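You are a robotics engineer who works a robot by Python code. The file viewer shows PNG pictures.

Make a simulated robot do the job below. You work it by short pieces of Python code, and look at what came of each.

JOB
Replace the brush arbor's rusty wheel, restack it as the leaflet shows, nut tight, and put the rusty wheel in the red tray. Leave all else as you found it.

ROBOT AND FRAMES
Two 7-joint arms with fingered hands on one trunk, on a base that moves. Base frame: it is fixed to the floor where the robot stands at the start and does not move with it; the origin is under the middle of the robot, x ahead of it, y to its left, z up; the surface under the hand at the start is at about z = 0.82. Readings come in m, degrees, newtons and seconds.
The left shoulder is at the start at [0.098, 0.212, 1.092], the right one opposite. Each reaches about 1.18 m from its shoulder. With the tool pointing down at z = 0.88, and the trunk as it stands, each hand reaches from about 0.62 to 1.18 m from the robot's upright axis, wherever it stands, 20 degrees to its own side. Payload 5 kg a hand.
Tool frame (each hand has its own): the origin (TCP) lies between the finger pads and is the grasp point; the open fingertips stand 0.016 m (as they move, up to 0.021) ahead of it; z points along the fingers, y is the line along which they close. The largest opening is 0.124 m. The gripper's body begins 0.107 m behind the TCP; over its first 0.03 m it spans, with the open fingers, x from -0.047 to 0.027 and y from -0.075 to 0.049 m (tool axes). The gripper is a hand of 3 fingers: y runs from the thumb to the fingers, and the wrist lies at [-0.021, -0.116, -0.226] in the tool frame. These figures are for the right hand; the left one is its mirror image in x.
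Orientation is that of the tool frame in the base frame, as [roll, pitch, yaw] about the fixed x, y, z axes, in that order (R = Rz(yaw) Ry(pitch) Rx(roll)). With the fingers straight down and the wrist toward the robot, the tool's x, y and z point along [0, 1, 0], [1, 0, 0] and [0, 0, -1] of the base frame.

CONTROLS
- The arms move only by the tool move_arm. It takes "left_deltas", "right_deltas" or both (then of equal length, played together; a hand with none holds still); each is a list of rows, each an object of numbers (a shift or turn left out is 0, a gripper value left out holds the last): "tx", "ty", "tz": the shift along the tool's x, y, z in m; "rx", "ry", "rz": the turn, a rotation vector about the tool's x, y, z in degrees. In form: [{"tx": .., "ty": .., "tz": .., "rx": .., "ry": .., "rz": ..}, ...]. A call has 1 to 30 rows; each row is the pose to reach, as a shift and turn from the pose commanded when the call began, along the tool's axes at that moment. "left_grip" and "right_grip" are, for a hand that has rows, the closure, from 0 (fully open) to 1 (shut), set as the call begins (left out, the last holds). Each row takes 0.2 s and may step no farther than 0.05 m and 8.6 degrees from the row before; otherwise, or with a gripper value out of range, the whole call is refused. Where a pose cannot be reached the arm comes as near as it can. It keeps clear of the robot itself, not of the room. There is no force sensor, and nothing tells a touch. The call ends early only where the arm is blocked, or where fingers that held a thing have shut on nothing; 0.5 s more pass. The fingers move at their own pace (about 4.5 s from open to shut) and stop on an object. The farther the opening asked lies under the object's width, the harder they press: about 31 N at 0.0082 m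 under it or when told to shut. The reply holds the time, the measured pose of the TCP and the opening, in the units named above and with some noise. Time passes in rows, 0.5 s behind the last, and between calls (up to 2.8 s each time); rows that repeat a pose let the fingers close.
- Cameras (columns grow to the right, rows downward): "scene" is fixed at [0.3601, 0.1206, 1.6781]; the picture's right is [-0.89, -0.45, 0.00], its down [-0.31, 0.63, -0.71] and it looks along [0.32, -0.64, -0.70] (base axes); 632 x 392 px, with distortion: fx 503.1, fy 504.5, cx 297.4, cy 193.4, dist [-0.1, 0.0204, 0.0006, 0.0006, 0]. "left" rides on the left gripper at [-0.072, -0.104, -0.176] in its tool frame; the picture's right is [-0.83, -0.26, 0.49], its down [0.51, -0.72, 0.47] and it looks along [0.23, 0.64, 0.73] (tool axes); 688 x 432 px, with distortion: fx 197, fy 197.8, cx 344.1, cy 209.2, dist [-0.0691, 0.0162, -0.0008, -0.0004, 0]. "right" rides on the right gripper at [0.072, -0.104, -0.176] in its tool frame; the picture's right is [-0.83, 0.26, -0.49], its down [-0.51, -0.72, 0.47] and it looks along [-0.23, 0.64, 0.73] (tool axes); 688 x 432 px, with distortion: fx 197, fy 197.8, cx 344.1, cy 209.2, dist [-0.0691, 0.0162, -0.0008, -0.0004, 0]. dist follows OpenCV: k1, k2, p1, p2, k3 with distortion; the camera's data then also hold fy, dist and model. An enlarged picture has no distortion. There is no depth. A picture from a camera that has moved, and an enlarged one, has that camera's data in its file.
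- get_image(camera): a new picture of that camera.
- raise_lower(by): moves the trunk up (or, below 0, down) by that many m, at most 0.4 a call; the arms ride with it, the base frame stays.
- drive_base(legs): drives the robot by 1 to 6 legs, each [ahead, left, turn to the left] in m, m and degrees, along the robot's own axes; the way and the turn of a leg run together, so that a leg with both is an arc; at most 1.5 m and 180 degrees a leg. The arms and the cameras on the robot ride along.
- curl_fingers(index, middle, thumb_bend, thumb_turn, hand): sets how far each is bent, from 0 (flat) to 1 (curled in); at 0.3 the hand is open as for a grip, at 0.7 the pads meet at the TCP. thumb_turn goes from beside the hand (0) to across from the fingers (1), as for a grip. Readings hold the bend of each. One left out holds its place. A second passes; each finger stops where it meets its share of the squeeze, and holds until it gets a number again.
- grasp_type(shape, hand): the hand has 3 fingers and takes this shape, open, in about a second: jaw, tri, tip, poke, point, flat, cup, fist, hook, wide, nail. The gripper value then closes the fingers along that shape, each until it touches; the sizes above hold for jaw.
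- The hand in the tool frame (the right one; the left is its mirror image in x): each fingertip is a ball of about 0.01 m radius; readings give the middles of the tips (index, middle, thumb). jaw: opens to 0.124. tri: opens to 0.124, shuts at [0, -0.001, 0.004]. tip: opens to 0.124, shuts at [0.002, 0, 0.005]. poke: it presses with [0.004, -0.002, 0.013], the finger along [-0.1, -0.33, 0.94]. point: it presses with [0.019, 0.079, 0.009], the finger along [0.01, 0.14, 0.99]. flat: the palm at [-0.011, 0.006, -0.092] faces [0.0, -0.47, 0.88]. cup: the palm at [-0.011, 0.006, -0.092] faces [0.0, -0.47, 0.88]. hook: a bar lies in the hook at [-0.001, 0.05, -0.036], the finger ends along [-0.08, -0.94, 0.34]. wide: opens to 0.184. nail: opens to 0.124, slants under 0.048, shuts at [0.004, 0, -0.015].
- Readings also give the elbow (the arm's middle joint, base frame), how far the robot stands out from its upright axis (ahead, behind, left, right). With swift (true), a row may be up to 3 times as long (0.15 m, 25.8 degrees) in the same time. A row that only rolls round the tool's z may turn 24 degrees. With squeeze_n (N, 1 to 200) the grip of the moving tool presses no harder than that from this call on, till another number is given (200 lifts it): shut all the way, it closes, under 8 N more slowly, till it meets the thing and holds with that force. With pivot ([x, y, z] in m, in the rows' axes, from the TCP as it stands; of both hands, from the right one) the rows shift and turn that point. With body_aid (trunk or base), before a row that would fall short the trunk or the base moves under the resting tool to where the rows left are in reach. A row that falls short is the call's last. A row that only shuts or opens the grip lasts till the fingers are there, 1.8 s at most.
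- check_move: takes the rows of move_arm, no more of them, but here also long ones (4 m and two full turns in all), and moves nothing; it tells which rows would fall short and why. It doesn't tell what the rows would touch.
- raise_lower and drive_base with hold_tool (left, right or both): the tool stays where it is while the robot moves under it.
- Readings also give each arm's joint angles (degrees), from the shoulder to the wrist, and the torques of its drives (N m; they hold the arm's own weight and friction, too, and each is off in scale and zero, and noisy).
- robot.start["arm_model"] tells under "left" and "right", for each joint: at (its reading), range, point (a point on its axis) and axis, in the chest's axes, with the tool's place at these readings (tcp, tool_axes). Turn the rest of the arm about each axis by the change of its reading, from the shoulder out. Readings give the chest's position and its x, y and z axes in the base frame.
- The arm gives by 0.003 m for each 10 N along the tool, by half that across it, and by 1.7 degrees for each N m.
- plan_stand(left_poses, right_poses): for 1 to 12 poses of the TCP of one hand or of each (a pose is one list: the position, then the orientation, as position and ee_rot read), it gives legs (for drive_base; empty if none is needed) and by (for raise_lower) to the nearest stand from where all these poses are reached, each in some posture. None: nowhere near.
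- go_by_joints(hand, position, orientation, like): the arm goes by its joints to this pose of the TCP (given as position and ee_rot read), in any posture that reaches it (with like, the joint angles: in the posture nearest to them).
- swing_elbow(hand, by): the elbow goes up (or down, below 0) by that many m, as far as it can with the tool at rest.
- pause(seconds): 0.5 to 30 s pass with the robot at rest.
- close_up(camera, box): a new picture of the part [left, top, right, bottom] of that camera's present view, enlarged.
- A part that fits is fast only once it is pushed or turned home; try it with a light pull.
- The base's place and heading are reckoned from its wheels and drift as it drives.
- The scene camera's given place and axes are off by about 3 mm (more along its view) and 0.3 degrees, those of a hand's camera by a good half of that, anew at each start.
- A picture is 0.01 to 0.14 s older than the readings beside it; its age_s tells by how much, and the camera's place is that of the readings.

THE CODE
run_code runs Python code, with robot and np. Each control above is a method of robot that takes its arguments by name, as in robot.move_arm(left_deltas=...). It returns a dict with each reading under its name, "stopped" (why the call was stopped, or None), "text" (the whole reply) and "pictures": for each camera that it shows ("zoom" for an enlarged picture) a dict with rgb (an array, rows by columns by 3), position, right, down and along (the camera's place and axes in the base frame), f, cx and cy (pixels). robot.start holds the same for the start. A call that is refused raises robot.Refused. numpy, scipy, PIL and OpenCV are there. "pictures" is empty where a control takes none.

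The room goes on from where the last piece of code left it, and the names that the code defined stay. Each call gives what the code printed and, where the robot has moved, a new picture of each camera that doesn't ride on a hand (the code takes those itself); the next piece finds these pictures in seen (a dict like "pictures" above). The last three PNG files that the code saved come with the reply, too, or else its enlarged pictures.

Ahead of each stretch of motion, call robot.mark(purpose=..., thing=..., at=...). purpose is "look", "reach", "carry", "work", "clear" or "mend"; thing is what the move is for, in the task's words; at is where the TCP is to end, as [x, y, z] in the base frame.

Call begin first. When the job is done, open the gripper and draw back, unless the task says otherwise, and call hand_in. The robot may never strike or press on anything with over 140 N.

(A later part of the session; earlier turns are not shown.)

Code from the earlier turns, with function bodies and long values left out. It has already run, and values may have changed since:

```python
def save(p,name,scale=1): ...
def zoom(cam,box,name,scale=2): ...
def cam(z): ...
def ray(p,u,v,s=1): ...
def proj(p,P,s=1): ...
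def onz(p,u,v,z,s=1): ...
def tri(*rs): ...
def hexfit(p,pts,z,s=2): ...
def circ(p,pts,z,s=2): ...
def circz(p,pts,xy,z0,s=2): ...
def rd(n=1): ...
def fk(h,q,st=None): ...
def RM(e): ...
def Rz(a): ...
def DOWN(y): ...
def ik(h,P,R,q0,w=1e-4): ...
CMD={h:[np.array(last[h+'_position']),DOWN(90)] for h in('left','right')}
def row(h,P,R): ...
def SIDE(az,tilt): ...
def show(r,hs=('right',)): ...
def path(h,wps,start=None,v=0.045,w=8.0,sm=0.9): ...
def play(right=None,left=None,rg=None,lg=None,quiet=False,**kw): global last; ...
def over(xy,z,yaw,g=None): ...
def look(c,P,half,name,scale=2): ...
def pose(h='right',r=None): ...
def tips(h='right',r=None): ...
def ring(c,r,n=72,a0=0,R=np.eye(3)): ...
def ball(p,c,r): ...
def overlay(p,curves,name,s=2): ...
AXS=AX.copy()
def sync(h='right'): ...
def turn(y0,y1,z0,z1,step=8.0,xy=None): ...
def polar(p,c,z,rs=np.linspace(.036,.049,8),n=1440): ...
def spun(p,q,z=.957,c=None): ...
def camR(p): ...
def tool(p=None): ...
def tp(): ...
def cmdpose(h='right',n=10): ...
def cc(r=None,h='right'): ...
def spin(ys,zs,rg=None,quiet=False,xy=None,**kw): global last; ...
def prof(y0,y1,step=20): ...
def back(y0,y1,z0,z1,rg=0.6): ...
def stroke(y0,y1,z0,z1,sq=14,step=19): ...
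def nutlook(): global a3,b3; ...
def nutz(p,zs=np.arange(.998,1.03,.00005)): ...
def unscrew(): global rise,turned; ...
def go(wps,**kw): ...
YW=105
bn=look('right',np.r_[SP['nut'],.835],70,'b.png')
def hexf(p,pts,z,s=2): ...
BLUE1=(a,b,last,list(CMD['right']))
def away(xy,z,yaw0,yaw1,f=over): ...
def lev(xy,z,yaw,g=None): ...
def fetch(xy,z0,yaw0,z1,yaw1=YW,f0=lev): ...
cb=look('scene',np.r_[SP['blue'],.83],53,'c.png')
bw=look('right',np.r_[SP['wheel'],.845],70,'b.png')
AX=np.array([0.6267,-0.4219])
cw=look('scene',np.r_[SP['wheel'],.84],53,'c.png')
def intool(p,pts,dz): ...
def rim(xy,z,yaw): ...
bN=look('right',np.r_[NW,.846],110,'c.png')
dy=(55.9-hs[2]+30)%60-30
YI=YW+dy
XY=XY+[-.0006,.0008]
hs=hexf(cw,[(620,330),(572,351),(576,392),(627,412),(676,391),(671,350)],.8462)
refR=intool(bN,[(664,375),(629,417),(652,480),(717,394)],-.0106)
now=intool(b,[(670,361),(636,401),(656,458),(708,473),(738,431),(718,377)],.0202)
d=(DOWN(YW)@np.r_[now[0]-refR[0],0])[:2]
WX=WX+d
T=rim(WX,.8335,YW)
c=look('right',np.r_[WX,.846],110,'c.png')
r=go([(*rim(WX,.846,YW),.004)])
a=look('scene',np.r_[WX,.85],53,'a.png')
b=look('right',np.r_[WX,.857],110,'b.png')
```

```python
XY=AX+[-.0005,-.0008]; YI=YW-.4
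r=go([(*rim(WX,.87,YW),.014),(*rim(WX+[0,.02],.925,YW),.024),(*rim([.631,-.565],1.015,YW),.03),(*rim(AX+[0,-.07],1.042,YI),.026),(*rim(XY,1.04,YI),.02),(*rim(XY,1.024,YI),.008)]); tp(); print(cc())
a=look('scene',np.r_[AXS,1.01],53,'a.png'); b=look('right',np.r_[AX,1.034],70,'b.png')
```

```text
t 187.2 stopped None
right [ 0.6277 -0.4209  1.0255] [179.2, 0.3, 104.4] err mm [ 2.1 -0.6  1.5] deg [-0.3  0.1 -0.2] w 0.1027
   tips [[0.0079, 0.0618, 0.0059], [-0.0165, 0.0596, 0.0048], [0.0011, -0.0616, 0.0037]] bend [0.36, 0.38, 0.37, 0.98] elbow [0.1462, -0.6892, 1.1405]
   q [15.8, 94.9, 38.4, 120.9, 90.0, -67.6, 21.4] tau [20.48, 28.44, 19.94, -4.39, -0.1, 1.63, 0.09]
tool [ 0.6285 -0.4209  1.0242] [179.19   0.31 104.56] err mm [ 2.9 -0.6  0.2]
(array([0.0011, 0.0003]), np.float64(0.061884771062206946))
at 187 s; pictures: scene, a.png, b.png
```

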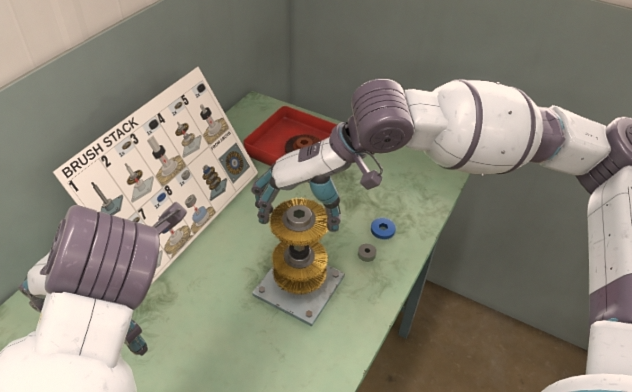

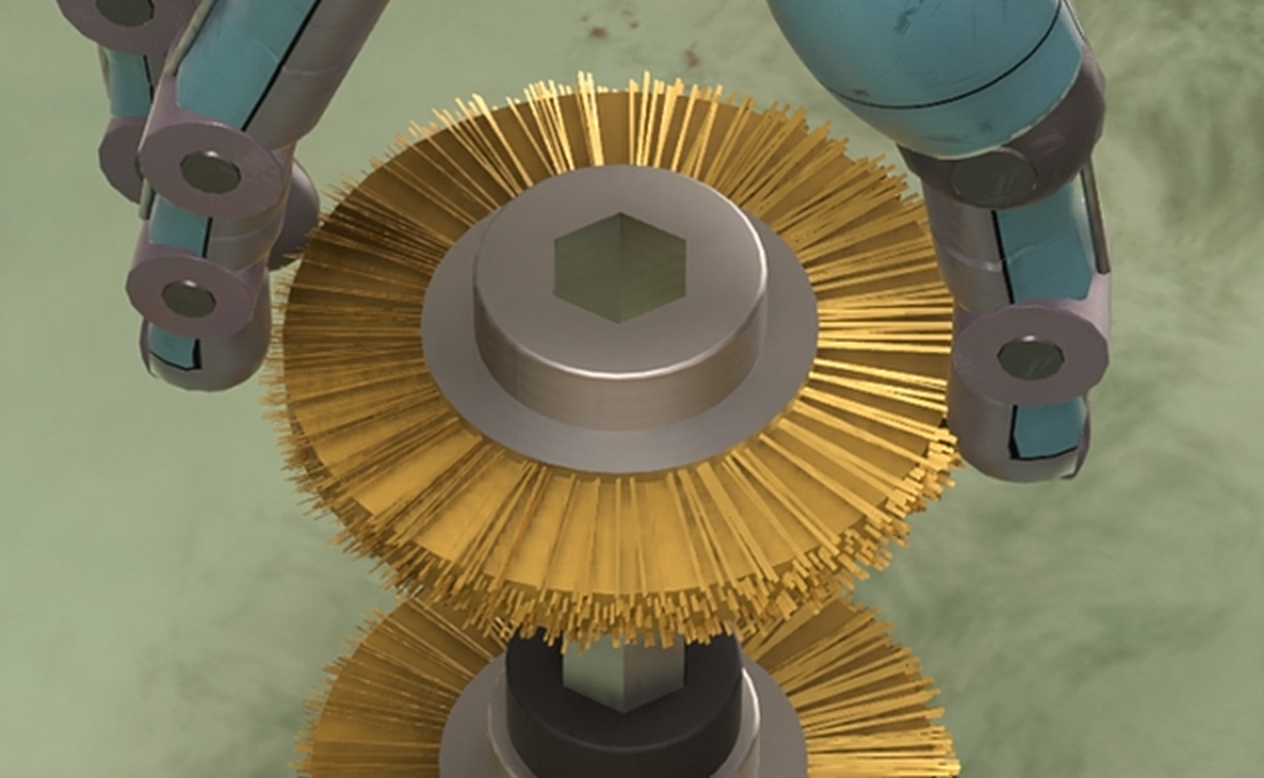

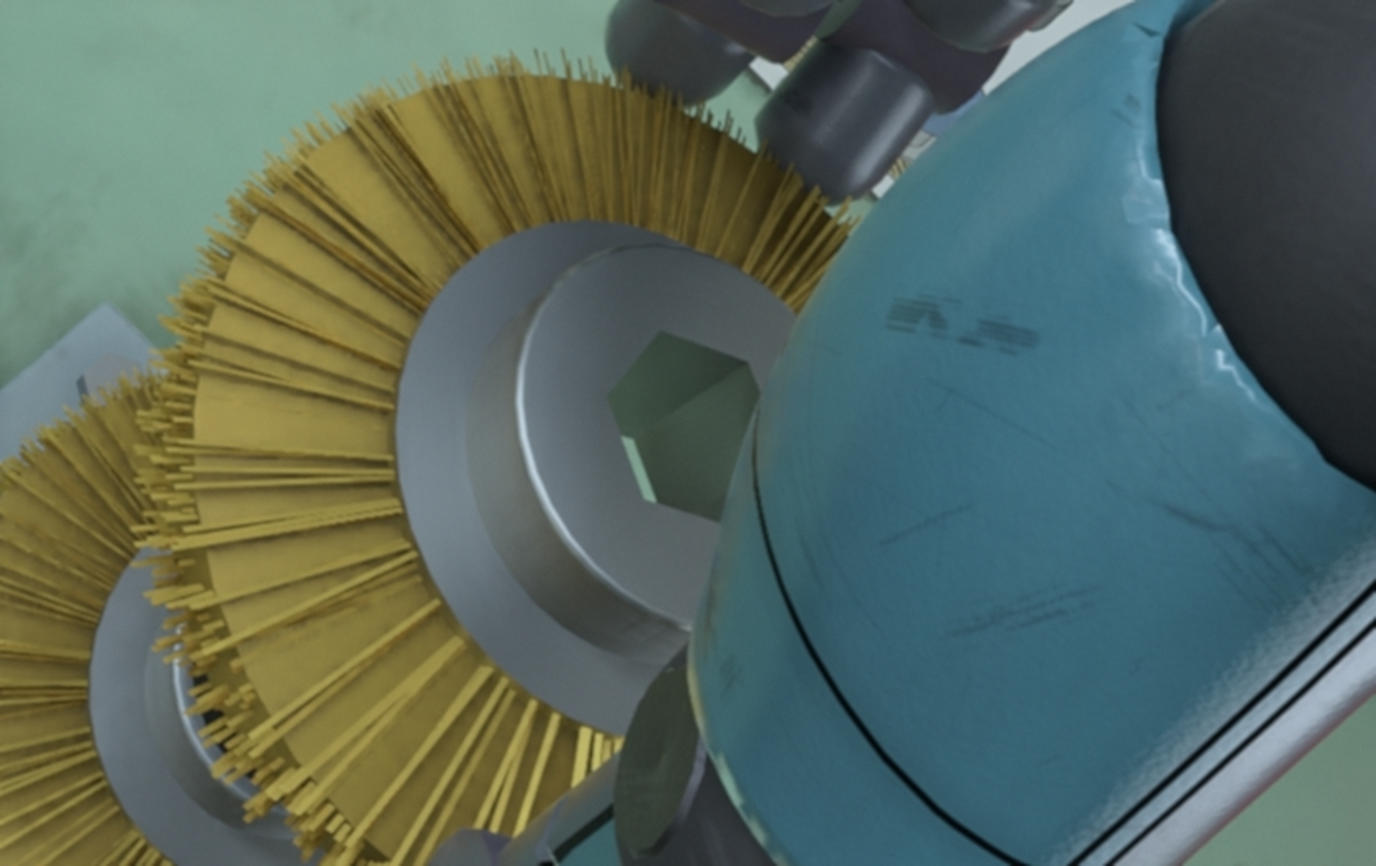

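```python
hs=hexf(a,[(621,212),(554,239),(554,296),(620,324),(687,297),(687,240)],1.0352); print(hs)
d=AXS-hs[0]; dy=(55.9-hs[2]+30)%60-30; print(d,dy); assert np.linalg.norm(d)<.003 and abs(dy)<3
XY=XY+.8*d; YI=YI+dy
r=go([(*rim(XY,1.017,YI),.006),(*rim(XY,.998,YI),.007),(*rim(XY,.982,YI),.004)]); t,_=tp()
c=look('scene',np.r_[AXS,.98],53,'c.png')
if not r['stopped'] and (r['right_position'][2]+t[2])/2<.984 and r['right_joint torques'][0]>18:
    r=go([(*rim(XY,.968,YI),.008),(*rim(XY,.9598,YI),.005)]); tp()
a=look('scene',np.r_[AXS,.98],53,'a.png'); overlay(a,[ring(np.r_[AXS,.9588],.0298)],'a.png')
```

```text
(array([ 0.6281, -0.4211]), np.float64(0.01144), np.float64(56.11), np.float64(0.00014))
[-0.0012  0.0003] -0.21000000000000085
t 189.6 stopped None
right [ 0.6266 -0.4199  0.9818] [179.2, 0.3, 104.4] err mm [ 2.   0.1 -0.2] deg [-0.3  0.1  0. ] w 0.1007
   tips [[0.008, 0.062, 0.0051], [-0.0154, 0.0604, 0.0052], [0.0012, -0.0595, 0.0038]] bend [0.36, 0.38, 0.38, 0.98] elbow [0.1399, -0.6894, 1.1147]
   q [14.2, 92.3, 36.0, 122.9, 85.9, -65.4, 22.0] tau [20.5, 27.59, 20.13, -3.34, -0.28, 0.92, 0.12]
tool [ 0.6243 -0.4204  0.9821] [179.27   0.23 104.54] err mm [-0.3 -0.4  0.1]
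t 191.5 stopped None
right [ 0.6269 -0.4199  0.9615] [179.1, 0.4, 104.4] err mm [2.3 0.1 1.7] deg [-0.4 -0.   0. ] w 0.1006
   tips [[0.008, 0.062, 0.0051], [-0.0154, 0.0604, 0.0052], [0.0003, -0.0605, 0.0038]] bend [0.37, 0.38, 0.38, 0.98] elbow [0.1368, -0.6897, 1.1118]
   q [13.2, 91.5, 34.6, 123.5, 83.8, -63.7, 22.5] tau [18.85, 27.53, 19.3, -3.58, -0.29, 1.46, 0.07]
tool [ 0.6259 -0.419   0.9602] [179.3    0.3  104.63] err mm [1.2 1.  0.4]
at 191 s; pictures: scene, c.png, a.png
```

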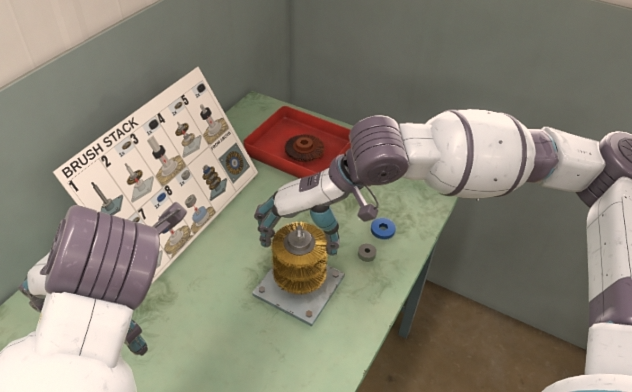

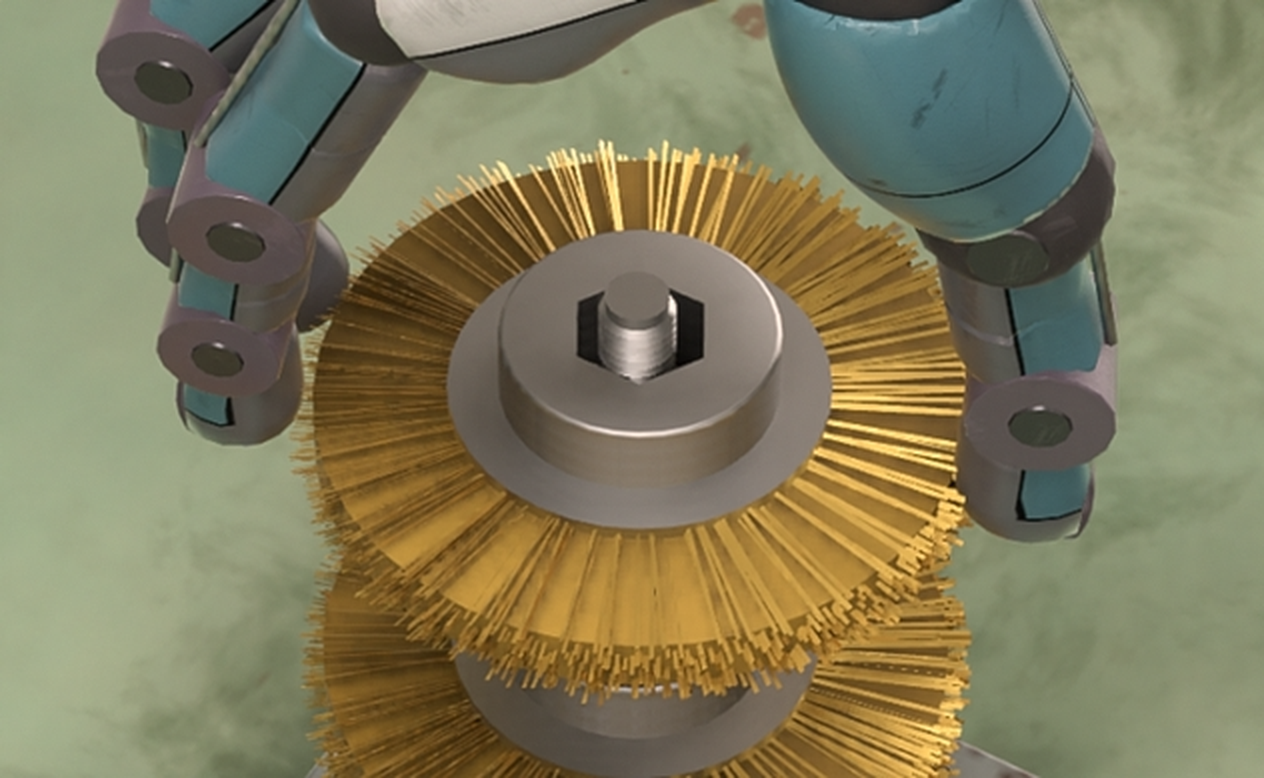

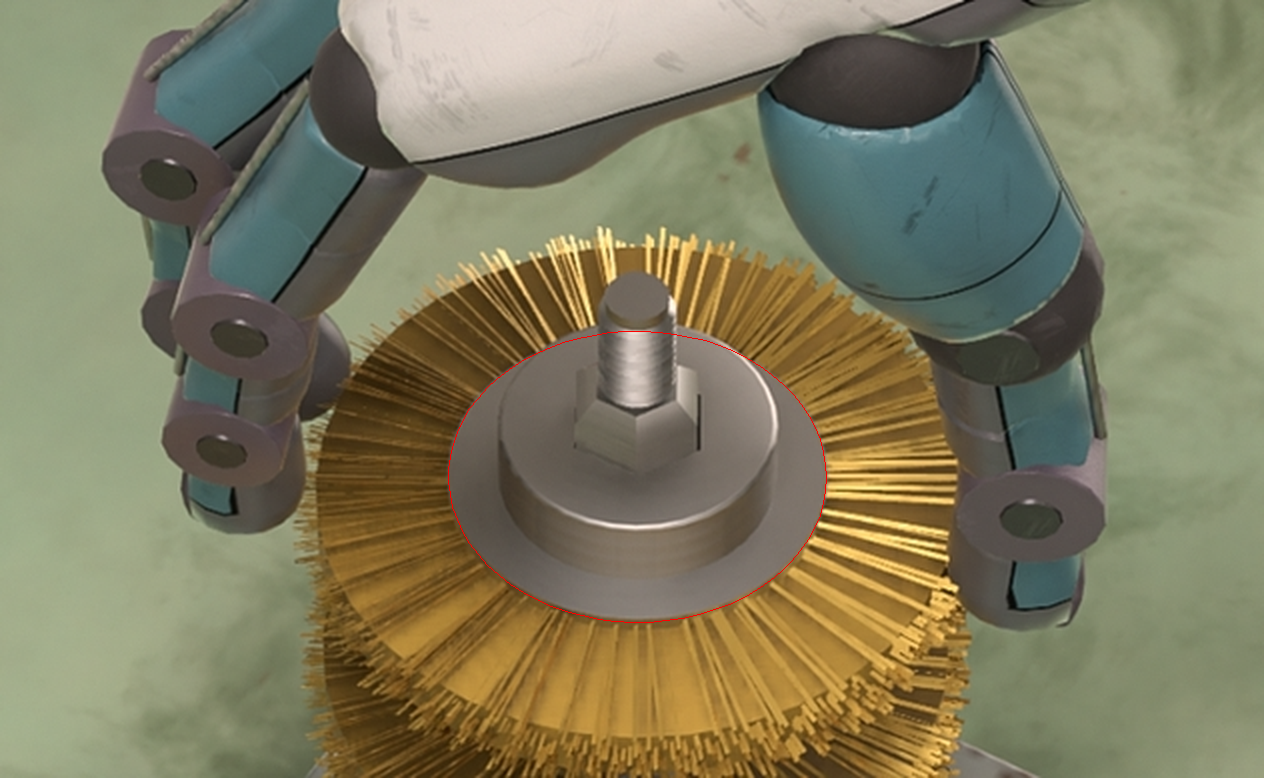

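```python
robot.mark(purpose='clear',thing='top brass wheel',at=[float(x) for x in rim(XY,.99,YI)[0]])
r=play(right=[tuple(CMD['right'])]+path('right',[(*rim(XY,.99,YI),.018)]),rg=0.0,quiet=True)
c=look('scene',np.r_[AXS,.98],53,'c.png'); overlay(c,[ring(np.r_[AXS,.9588],.0298)],'c.png')
print(hexf(cb,[(590,337),(543,360),(549,403),(605,426),(653,403),(645,360)],.8322))
BX=np.array([.5205,-.6465]); G=np.array([-0.0042,-0.0005,0])
robot.mark(purpose='reach',thing='blue washer',at=[float(x) for x in over(BX,.835,YW)[0]])
r=go([(*over(AX,1.026,YW),.025),(*over(AX+[-.025,-.05],1.037,YW),.03),(*over(BX+[.015,.035],.97,YW),.04),(*over(BX,.905,YW),.035),(*over(BX,.856,YW),.022)],rg=0.44); tp()
a=look('scene',np.r_[BX,.84],53,'a.png'); b=look('right',np.r_[BX,.832],70,'b.png')
```

```text
(array([ 0.5247, -0.642 ]), np.float64(0.01136), np.float64(56.65), np.float64(0.00017))
t 197.7 stopped None
right [ 0.5207 -0.6428  0.8554] [180.0, -0.1, 105.2] err mm [ 0.8 -0.5 -0.6] deg [0.1 0.  0.2] w 0.0698
   tips [[0.0082, 0.0456, 0.005], [-0.0152, 0.0446, 0.0043], [0.0001, -0.0441, 0.0036]] bend [0.47, 0.47, 0.48, 1.0] elbow [0.024, -0.6341, 0.8774]
   q [11.2, 58.8, 50.5, 111.7, 80.3, -83.6, -16.3] tau [9.21, 30.77, 16.49, 5.21, 0.66, 1.29, 0.04]
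tool [ 0.5206 -0.6419  0.8549] [-179.79   -0.02  105.05] err mm [ 0.7  0.4 -1.1]
at 198 s; pictures: scene, c.png, a.png, b.png
```

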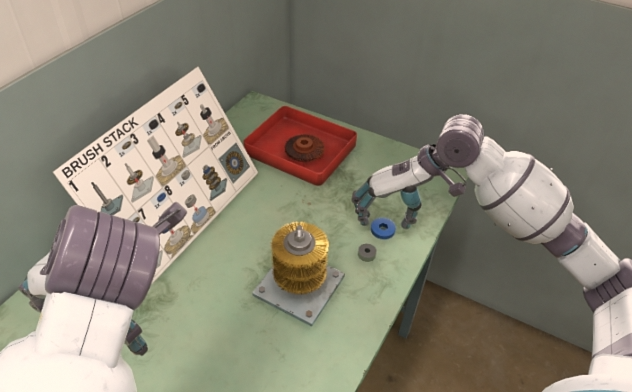

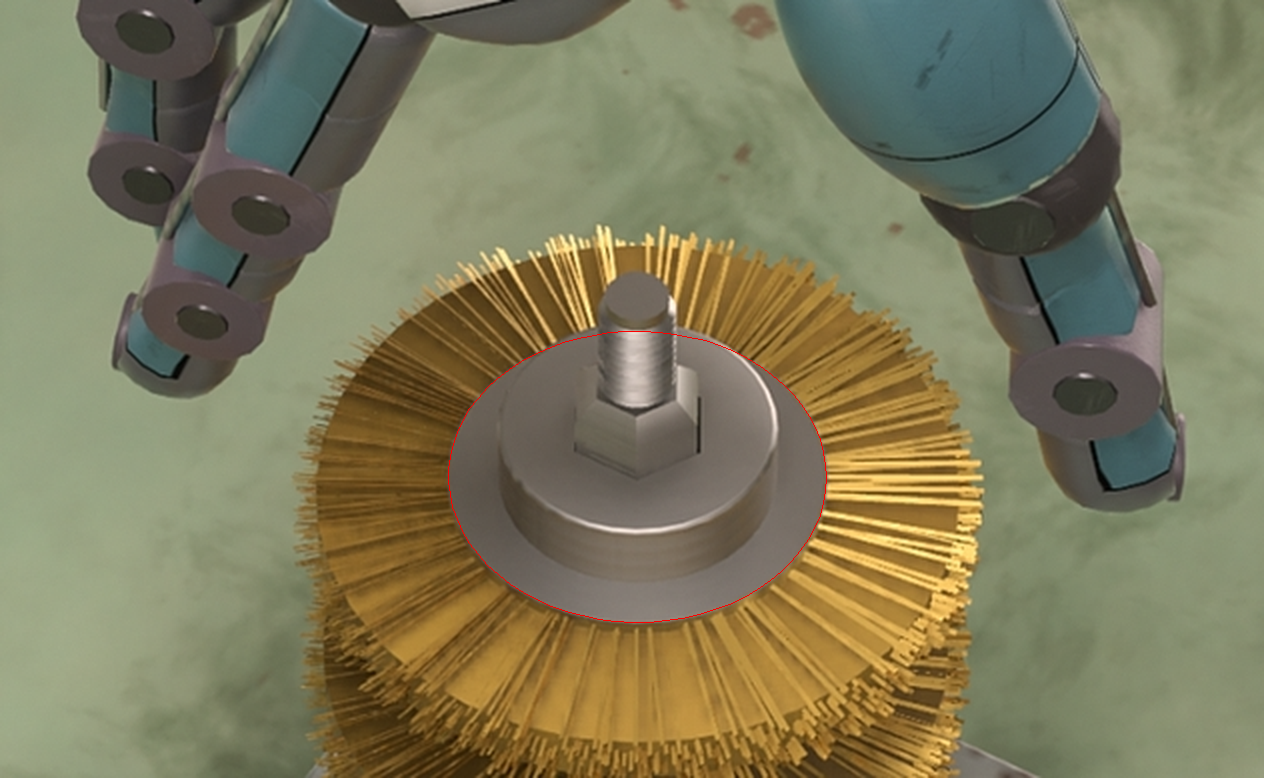

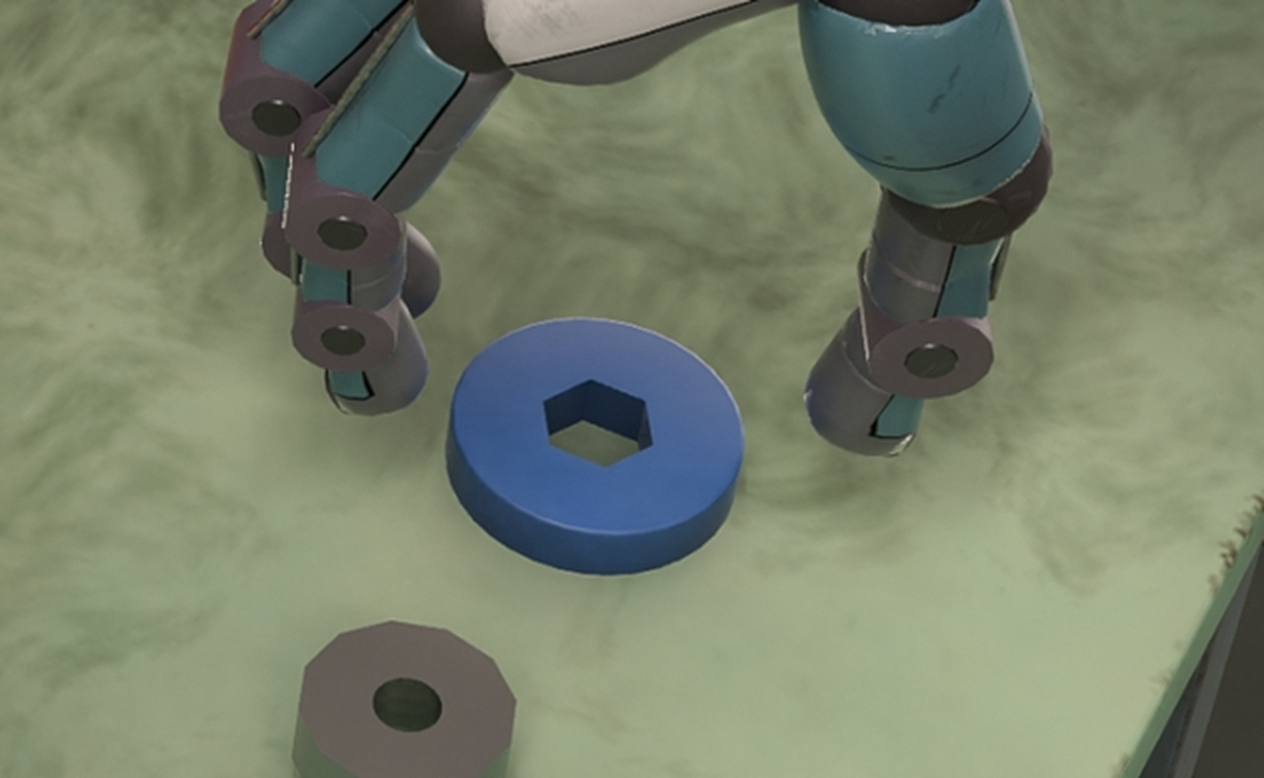

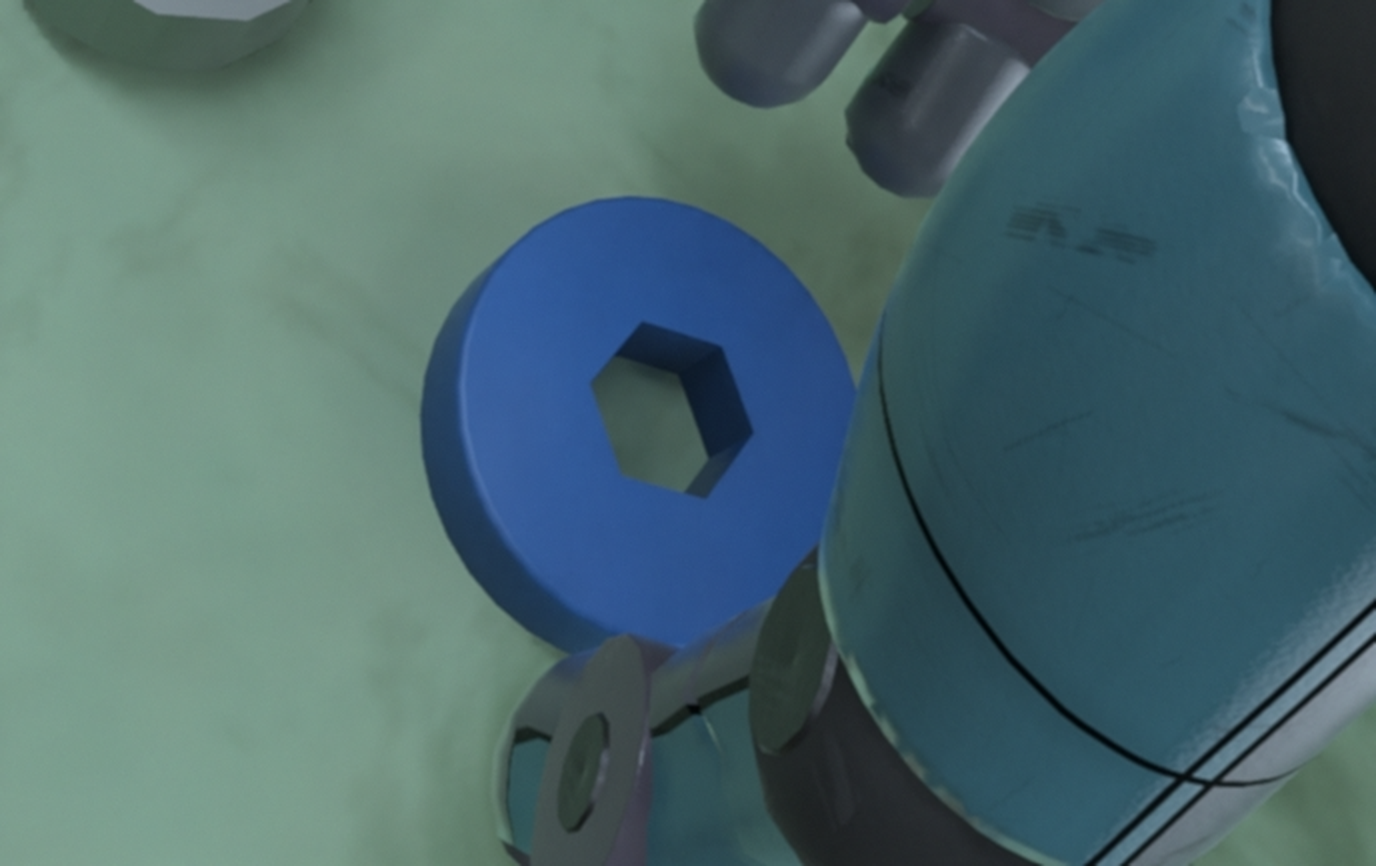

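```python
refB=intool(BLUE1[1],[(664,346),(610,411),(643,509),(734,538),(783,468),(748,374)],.0018)
now=intool(b,[(643,320),(590,383),(621,473),(705,499),(755,433),(723,346)],.0235); print(refB,now)
d=(DOWN(YW)@np.r_[now[0]-refB[0],0])[:2]; print(d); assert np.linalg.norm(d)<.004
BX=BX+d; T=over(BX,.8332,YW)
r=go([(*T,.008)],rg=0.48); tp()
r=play(right=[T,T,T],rg=1.0,squeeze_n=12); tp(); print(cc())
c=look('right',np.r_[BX,.832],70,'c.png')
robot.mark(purpose='carry',thing='blue washer',at=[float(x) for x in over(AX,.987,YW)[0]])
r=go([(*over(BX,.846,YW),.003)]); tp(); print(cc())
a=look('scene',np.r_[BX,.84],53,'a.png'); b=look('right',np.r_[BX,.842],70,'b.png')
```

```text
(array([-0.0029, -0.0017]), np.float64(0.01137), np.float64(10.64), np.float64(0.00013)) (array([-0.0015,  0.    ]), np.float64(0.01137), np.float64(11.03), np.float64(0.00011))
[0.0013 0.0018]
t 199.1 stopped None
right [ 0.5216 -0.6409  0.8365] [179.9, 0.0, 105.0] err mm [ 0.4 -0.4  3.3] deg [ 0.  -0.1 -0. ] w 0.0644
   tips [[0.0076, 0.0405, 0.0046], [-0.0153, 0.0418, 0.0049], [0.0003, -0.0435, 0.0037]] bend [0.49, 0.49, 0.49, 1.0] elbow [0.022, -0.627, 0.8691]
   q [10.8, 57.6, 49.1, 111.8, 79.0, -81.9, -17.0] tau [6.82, 28.22, 13.66, 5.66, 0.7, 0.36, 0.0]
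tool [ 0.5215 -0.6403  0.8368] [179.93   0.1  105.09] err mm [0.3 0.2 3.6]
t 201.1 stopped None
right [ 0.5214 -0.6405  0.8366] [-180.0, -0.1, 105.0] err mm [0.2 0.  3.4] deg [ 0.1  0.  -0. ] w 0.0481
   tips [[0.0086, 0.0316, 0.005], [-0.0156, 0.0327, 0.0047], [-0.0002, -0.0359, 0.0038]] bend [0.56, 0.55, 0.55, 1.0] elbow [0.022, -0.627, 0.8691]
   q [10.8, 57.6, 49.1, 111.8, 79.1, -82.1, -16.9] tau [6.55, 28.39, 13.81, 4.01, 0.26, 0.58, -0.02]
tool [ 0.5202 -0.64    0.8367] [-179.92    0.03  105.07] err mm [-1.   0.5  3.5]
(array([-0.005 , -0.0009]), np.float64(0.03527869267737672))
t 202.7 stopped None
right [ 0.5224 -0.6416  0.8452] [-180.0, 0.0, 105.1] err mm [ 1.2 -1.1 -0.8] deg [-0.   0.   0.1] w 0.0469
   tips [[0.0086, 0.0316, 0.005], [-0.0154, 0.0334, 0.0042], [-0.0002, -0.0359, 0.0038]] bend [0.56, 0.55, 0.55, 1.0] elbow [0.021, -0.6296, 0.8745]
   q [11.1, 58.3, 49.7, 111.8, 79.7, -82.9, -16.6] tau [10.33, 31.88, 17.3, 5.81, 0.89, 1.46, 0.18]
tool [ 0.5214 -0.6416  0.8454] [-179.89   -0.03  105.08] err mm [ 0.1 -1.1 -0.6]
(array([-0.0059, -0.0008]), np.float64(0.035526978384797736))
at 203 s; pictures: scene, c.png, a.png, b.png
```

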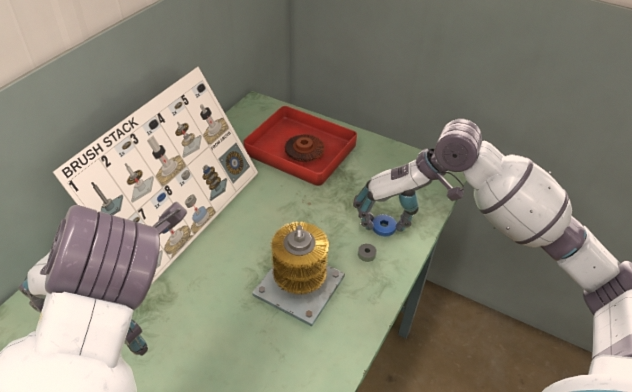

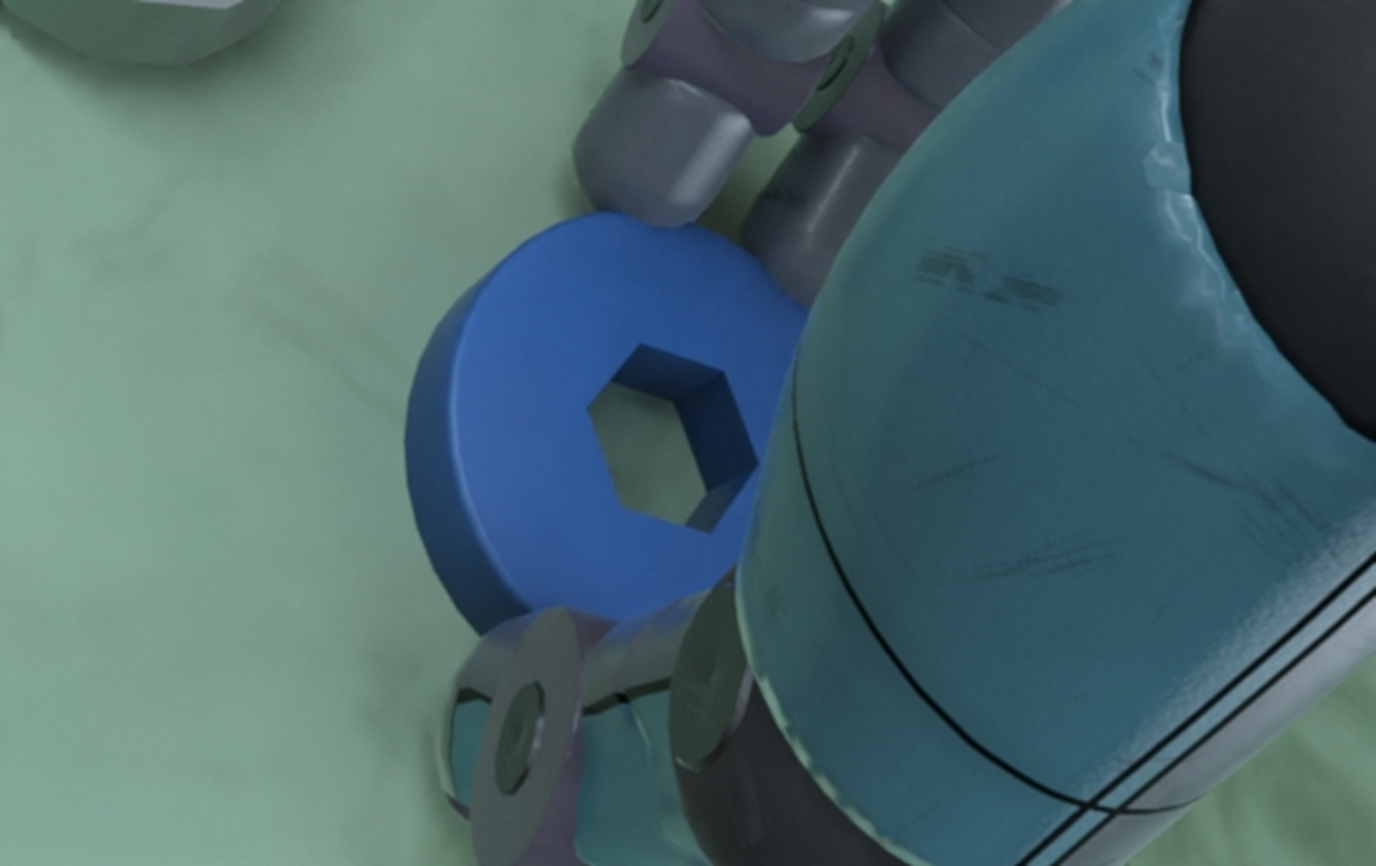

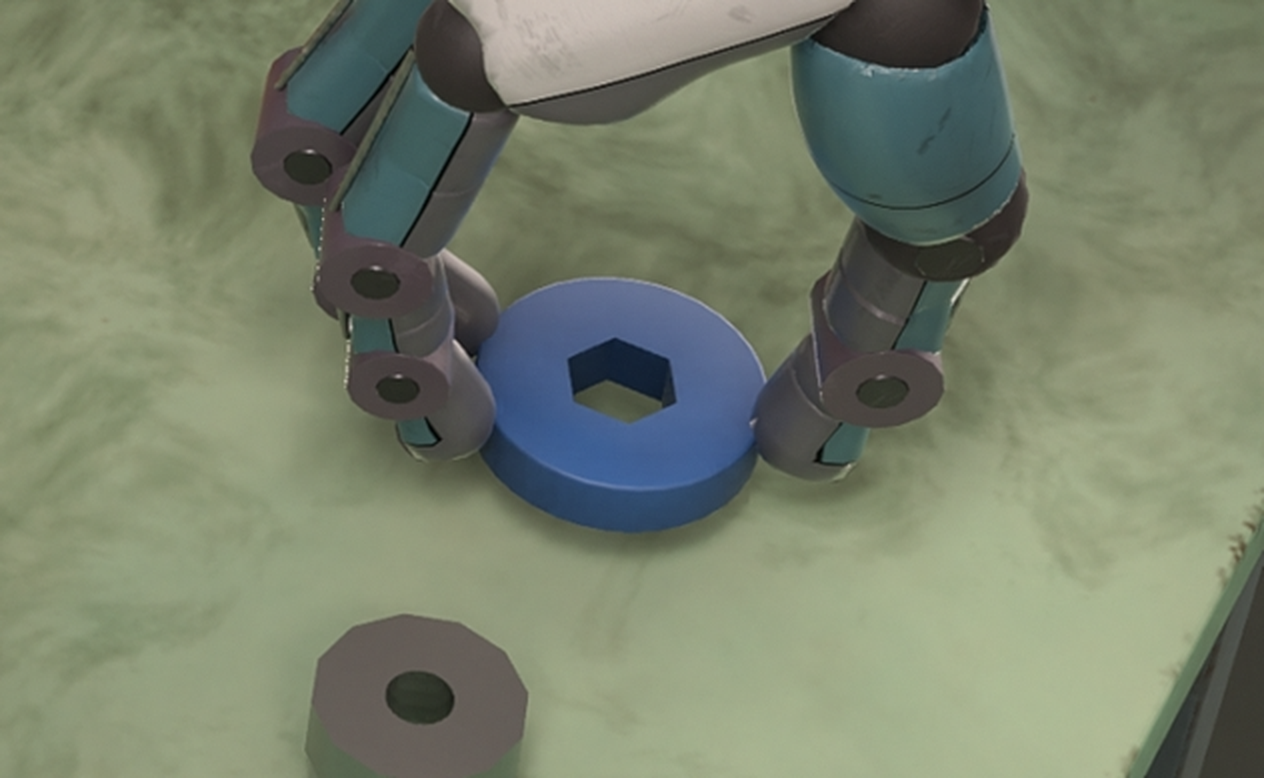

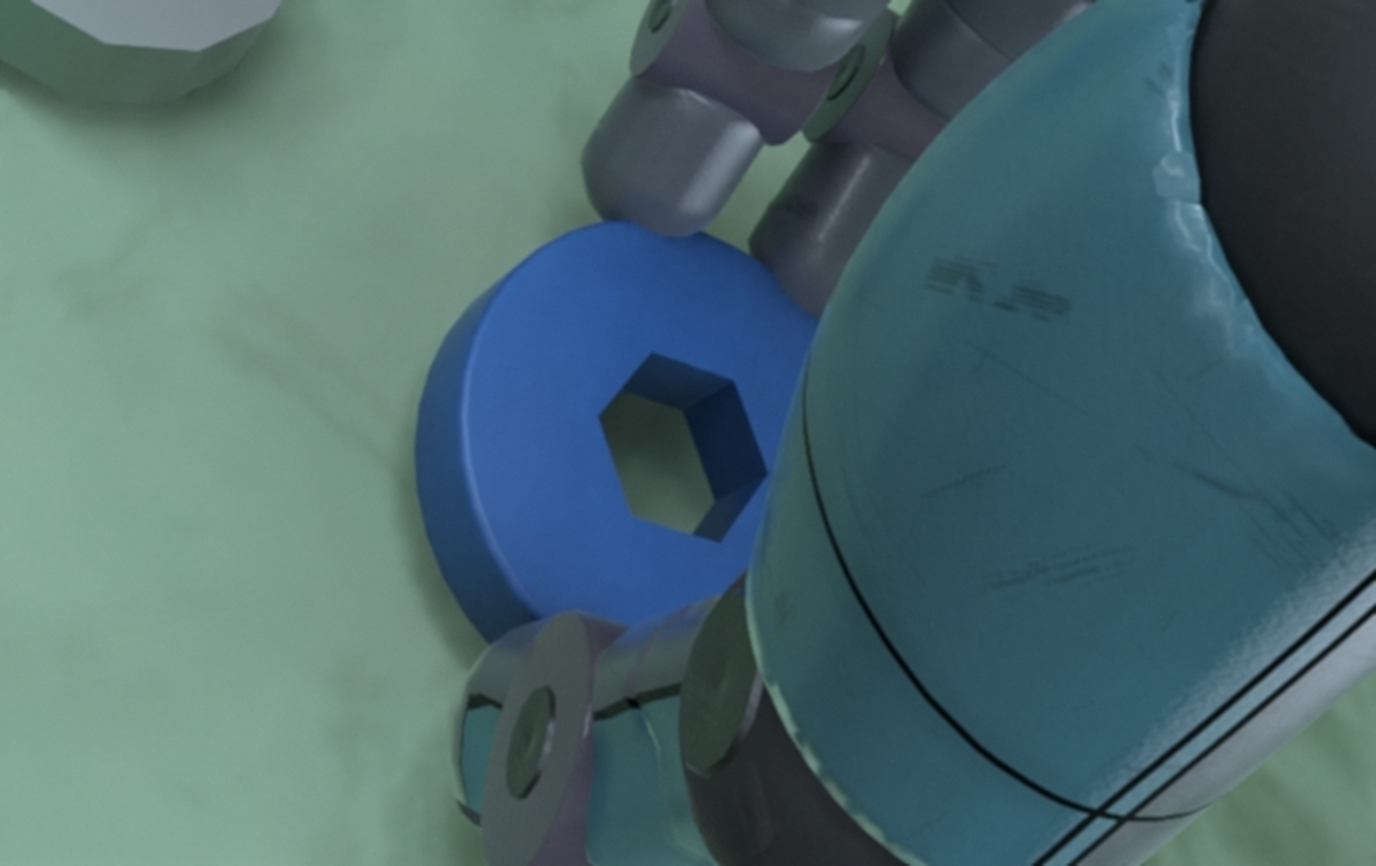

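```python
XY=AX+[.0005,-.0005]
r=go([(*over(BX+[.005,.005],.865,YW),.01),(*over(BX+[.025,.03],.915,YW),.019),(*over([.585,-.535],1.01,YW),.025),(*over(AX+[-.02,-.055],1.04,YW),.022),(*over(XY,1.04,YW),.017),(*over(XY,1.026,YW),.007)],sm=1.3); tp(); print(cc())
a=look('scene',np.r_[AXS,1.0],53,'a.png'); b=look('right',np.r_[AX,1.022],70,'b.png')
```

```text
t 207.2 stopped None
right [ 0.6276 -0.4188  1.0276] [-180.0, 0.0, 105.1] err mm [ 1.  -0.6  1.6] deg [-0.   0.   0.1] w 0.0469
   tips [[0.0086, 0.0316, 0.005], [-0.0154, 0.0334, 0.0042], [-0.0002, -0.0359, 0.0038]] bend [0.56, 0.55, 0.55, 1.0] elbow [0.1461, -0.687, 1.1476]
   q [17.1, 96.0, 36.8, 120.3, 91.7, -67.5, 20.8] tau [20.98, 27.71, 19.55, -4.45, -0.15, 1.53, 0.16]
tool [ 0.6267 -0.4178  1.0283] [-179.76    0.16  105.07] err mm [0.1 0.4 2.3]
(array([-0.0059, -0.0008]), np.float64(0.035526978384797736))
at 207 s; pictures: scene, a.png, b.png
```

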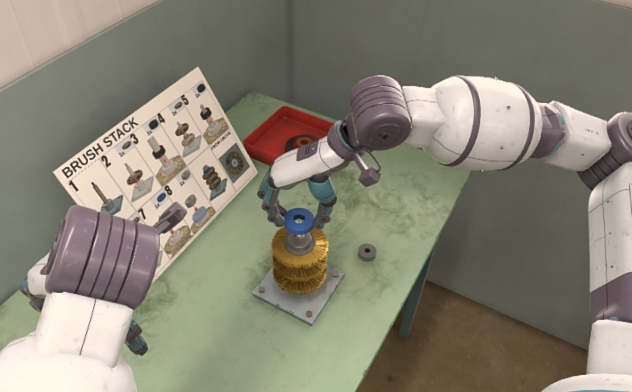

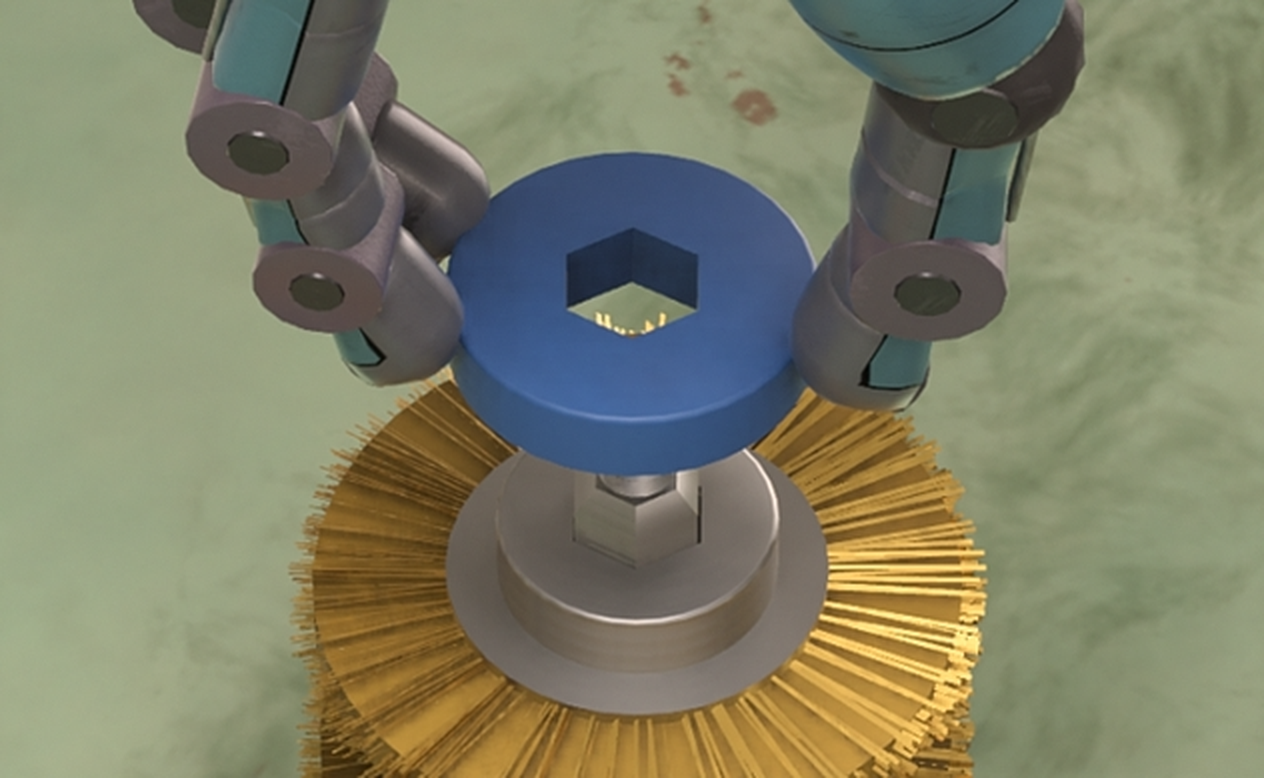

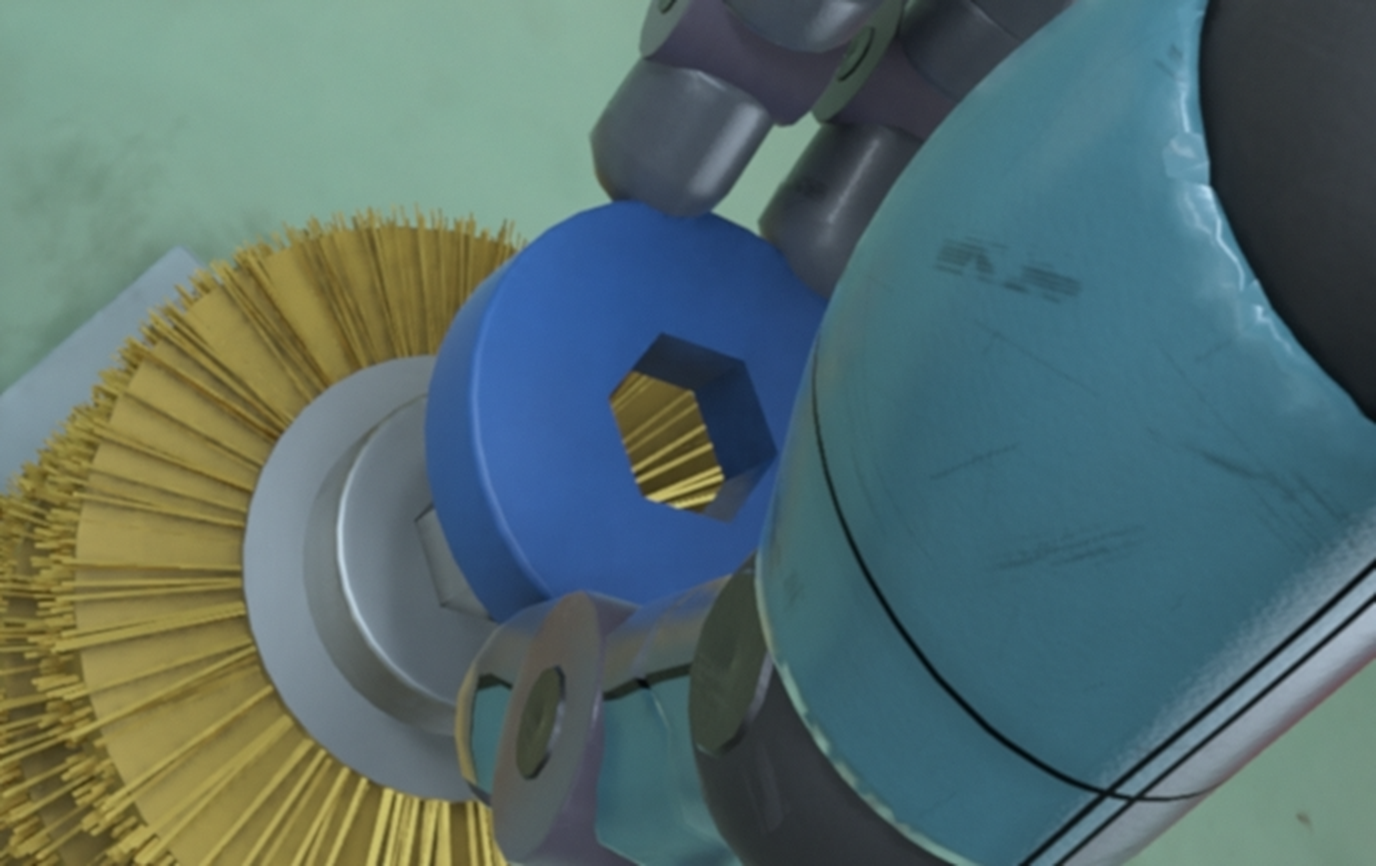

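```python
hs=hexf(a,[(633,227),(567,253),(566,310),(631,338),(698,310),(698,254)],1.0228); print(hs)
d=AXS-hs[0]; dy=(55.9-hs[2]+30)%60-30; print(d,dy); assert np.linalg.norm(d)<.003 and abs(dy)<3
XY=XY+.7*d; YI=YW+dy
r=go([(*over(XY,1.018,YI),.006),(*over(XY,1.0,YI),.007),(*over(XY,.9862,YI),.004)]); tp()
a=look('scene',np.r_[AXS,.99],53,'a.png'); overlay(a,[ring(np.r_[AXS,.9832],.0276),ring(np.r_[AXS,.983],.0113,6,56)],'a.png'); b=look('right',np.r_[AX,.983],70,'b.png'); save(bn,'c.png',2)
```

```text
(array([ 0.628 , -0.4212]), np.float64(0.01129), np.float64(56.06), np.float64(0.00011))
[-0.0011  0.0004] -0.1600000000000037
t 209.4 stopped None
right [ 0.6258 -0.4176  0.9878] [179.9, 0.1, 105.1] err mm [-0.   0.3  1.6] deg [-0.1 -0.1  0.3] w 0.0461
   tips [[0.008, 0.0325, 0.0047], [-0.015, 0.0335, 0.0053], [-0.0002, -0.0359, 0.0038]] bend [0.55, 0.55, 0.55, 1.0] elbow [0.1446, -0.6883, 1.1305]
   q [15.6, 93.9, 34.5, 122.1, 87.8, -65.1, 21.6] tau [17.92, 26.92, 17.14, -3.61, 0.08, 1.01, -0.01]
tool [ 0.6264 -0.4178  0.9886] [-179.99    0.03  105.16] err mm [0.6 0.2 2.4]
at 209 s; pictures: scene, a.png, b.png, c.png
```

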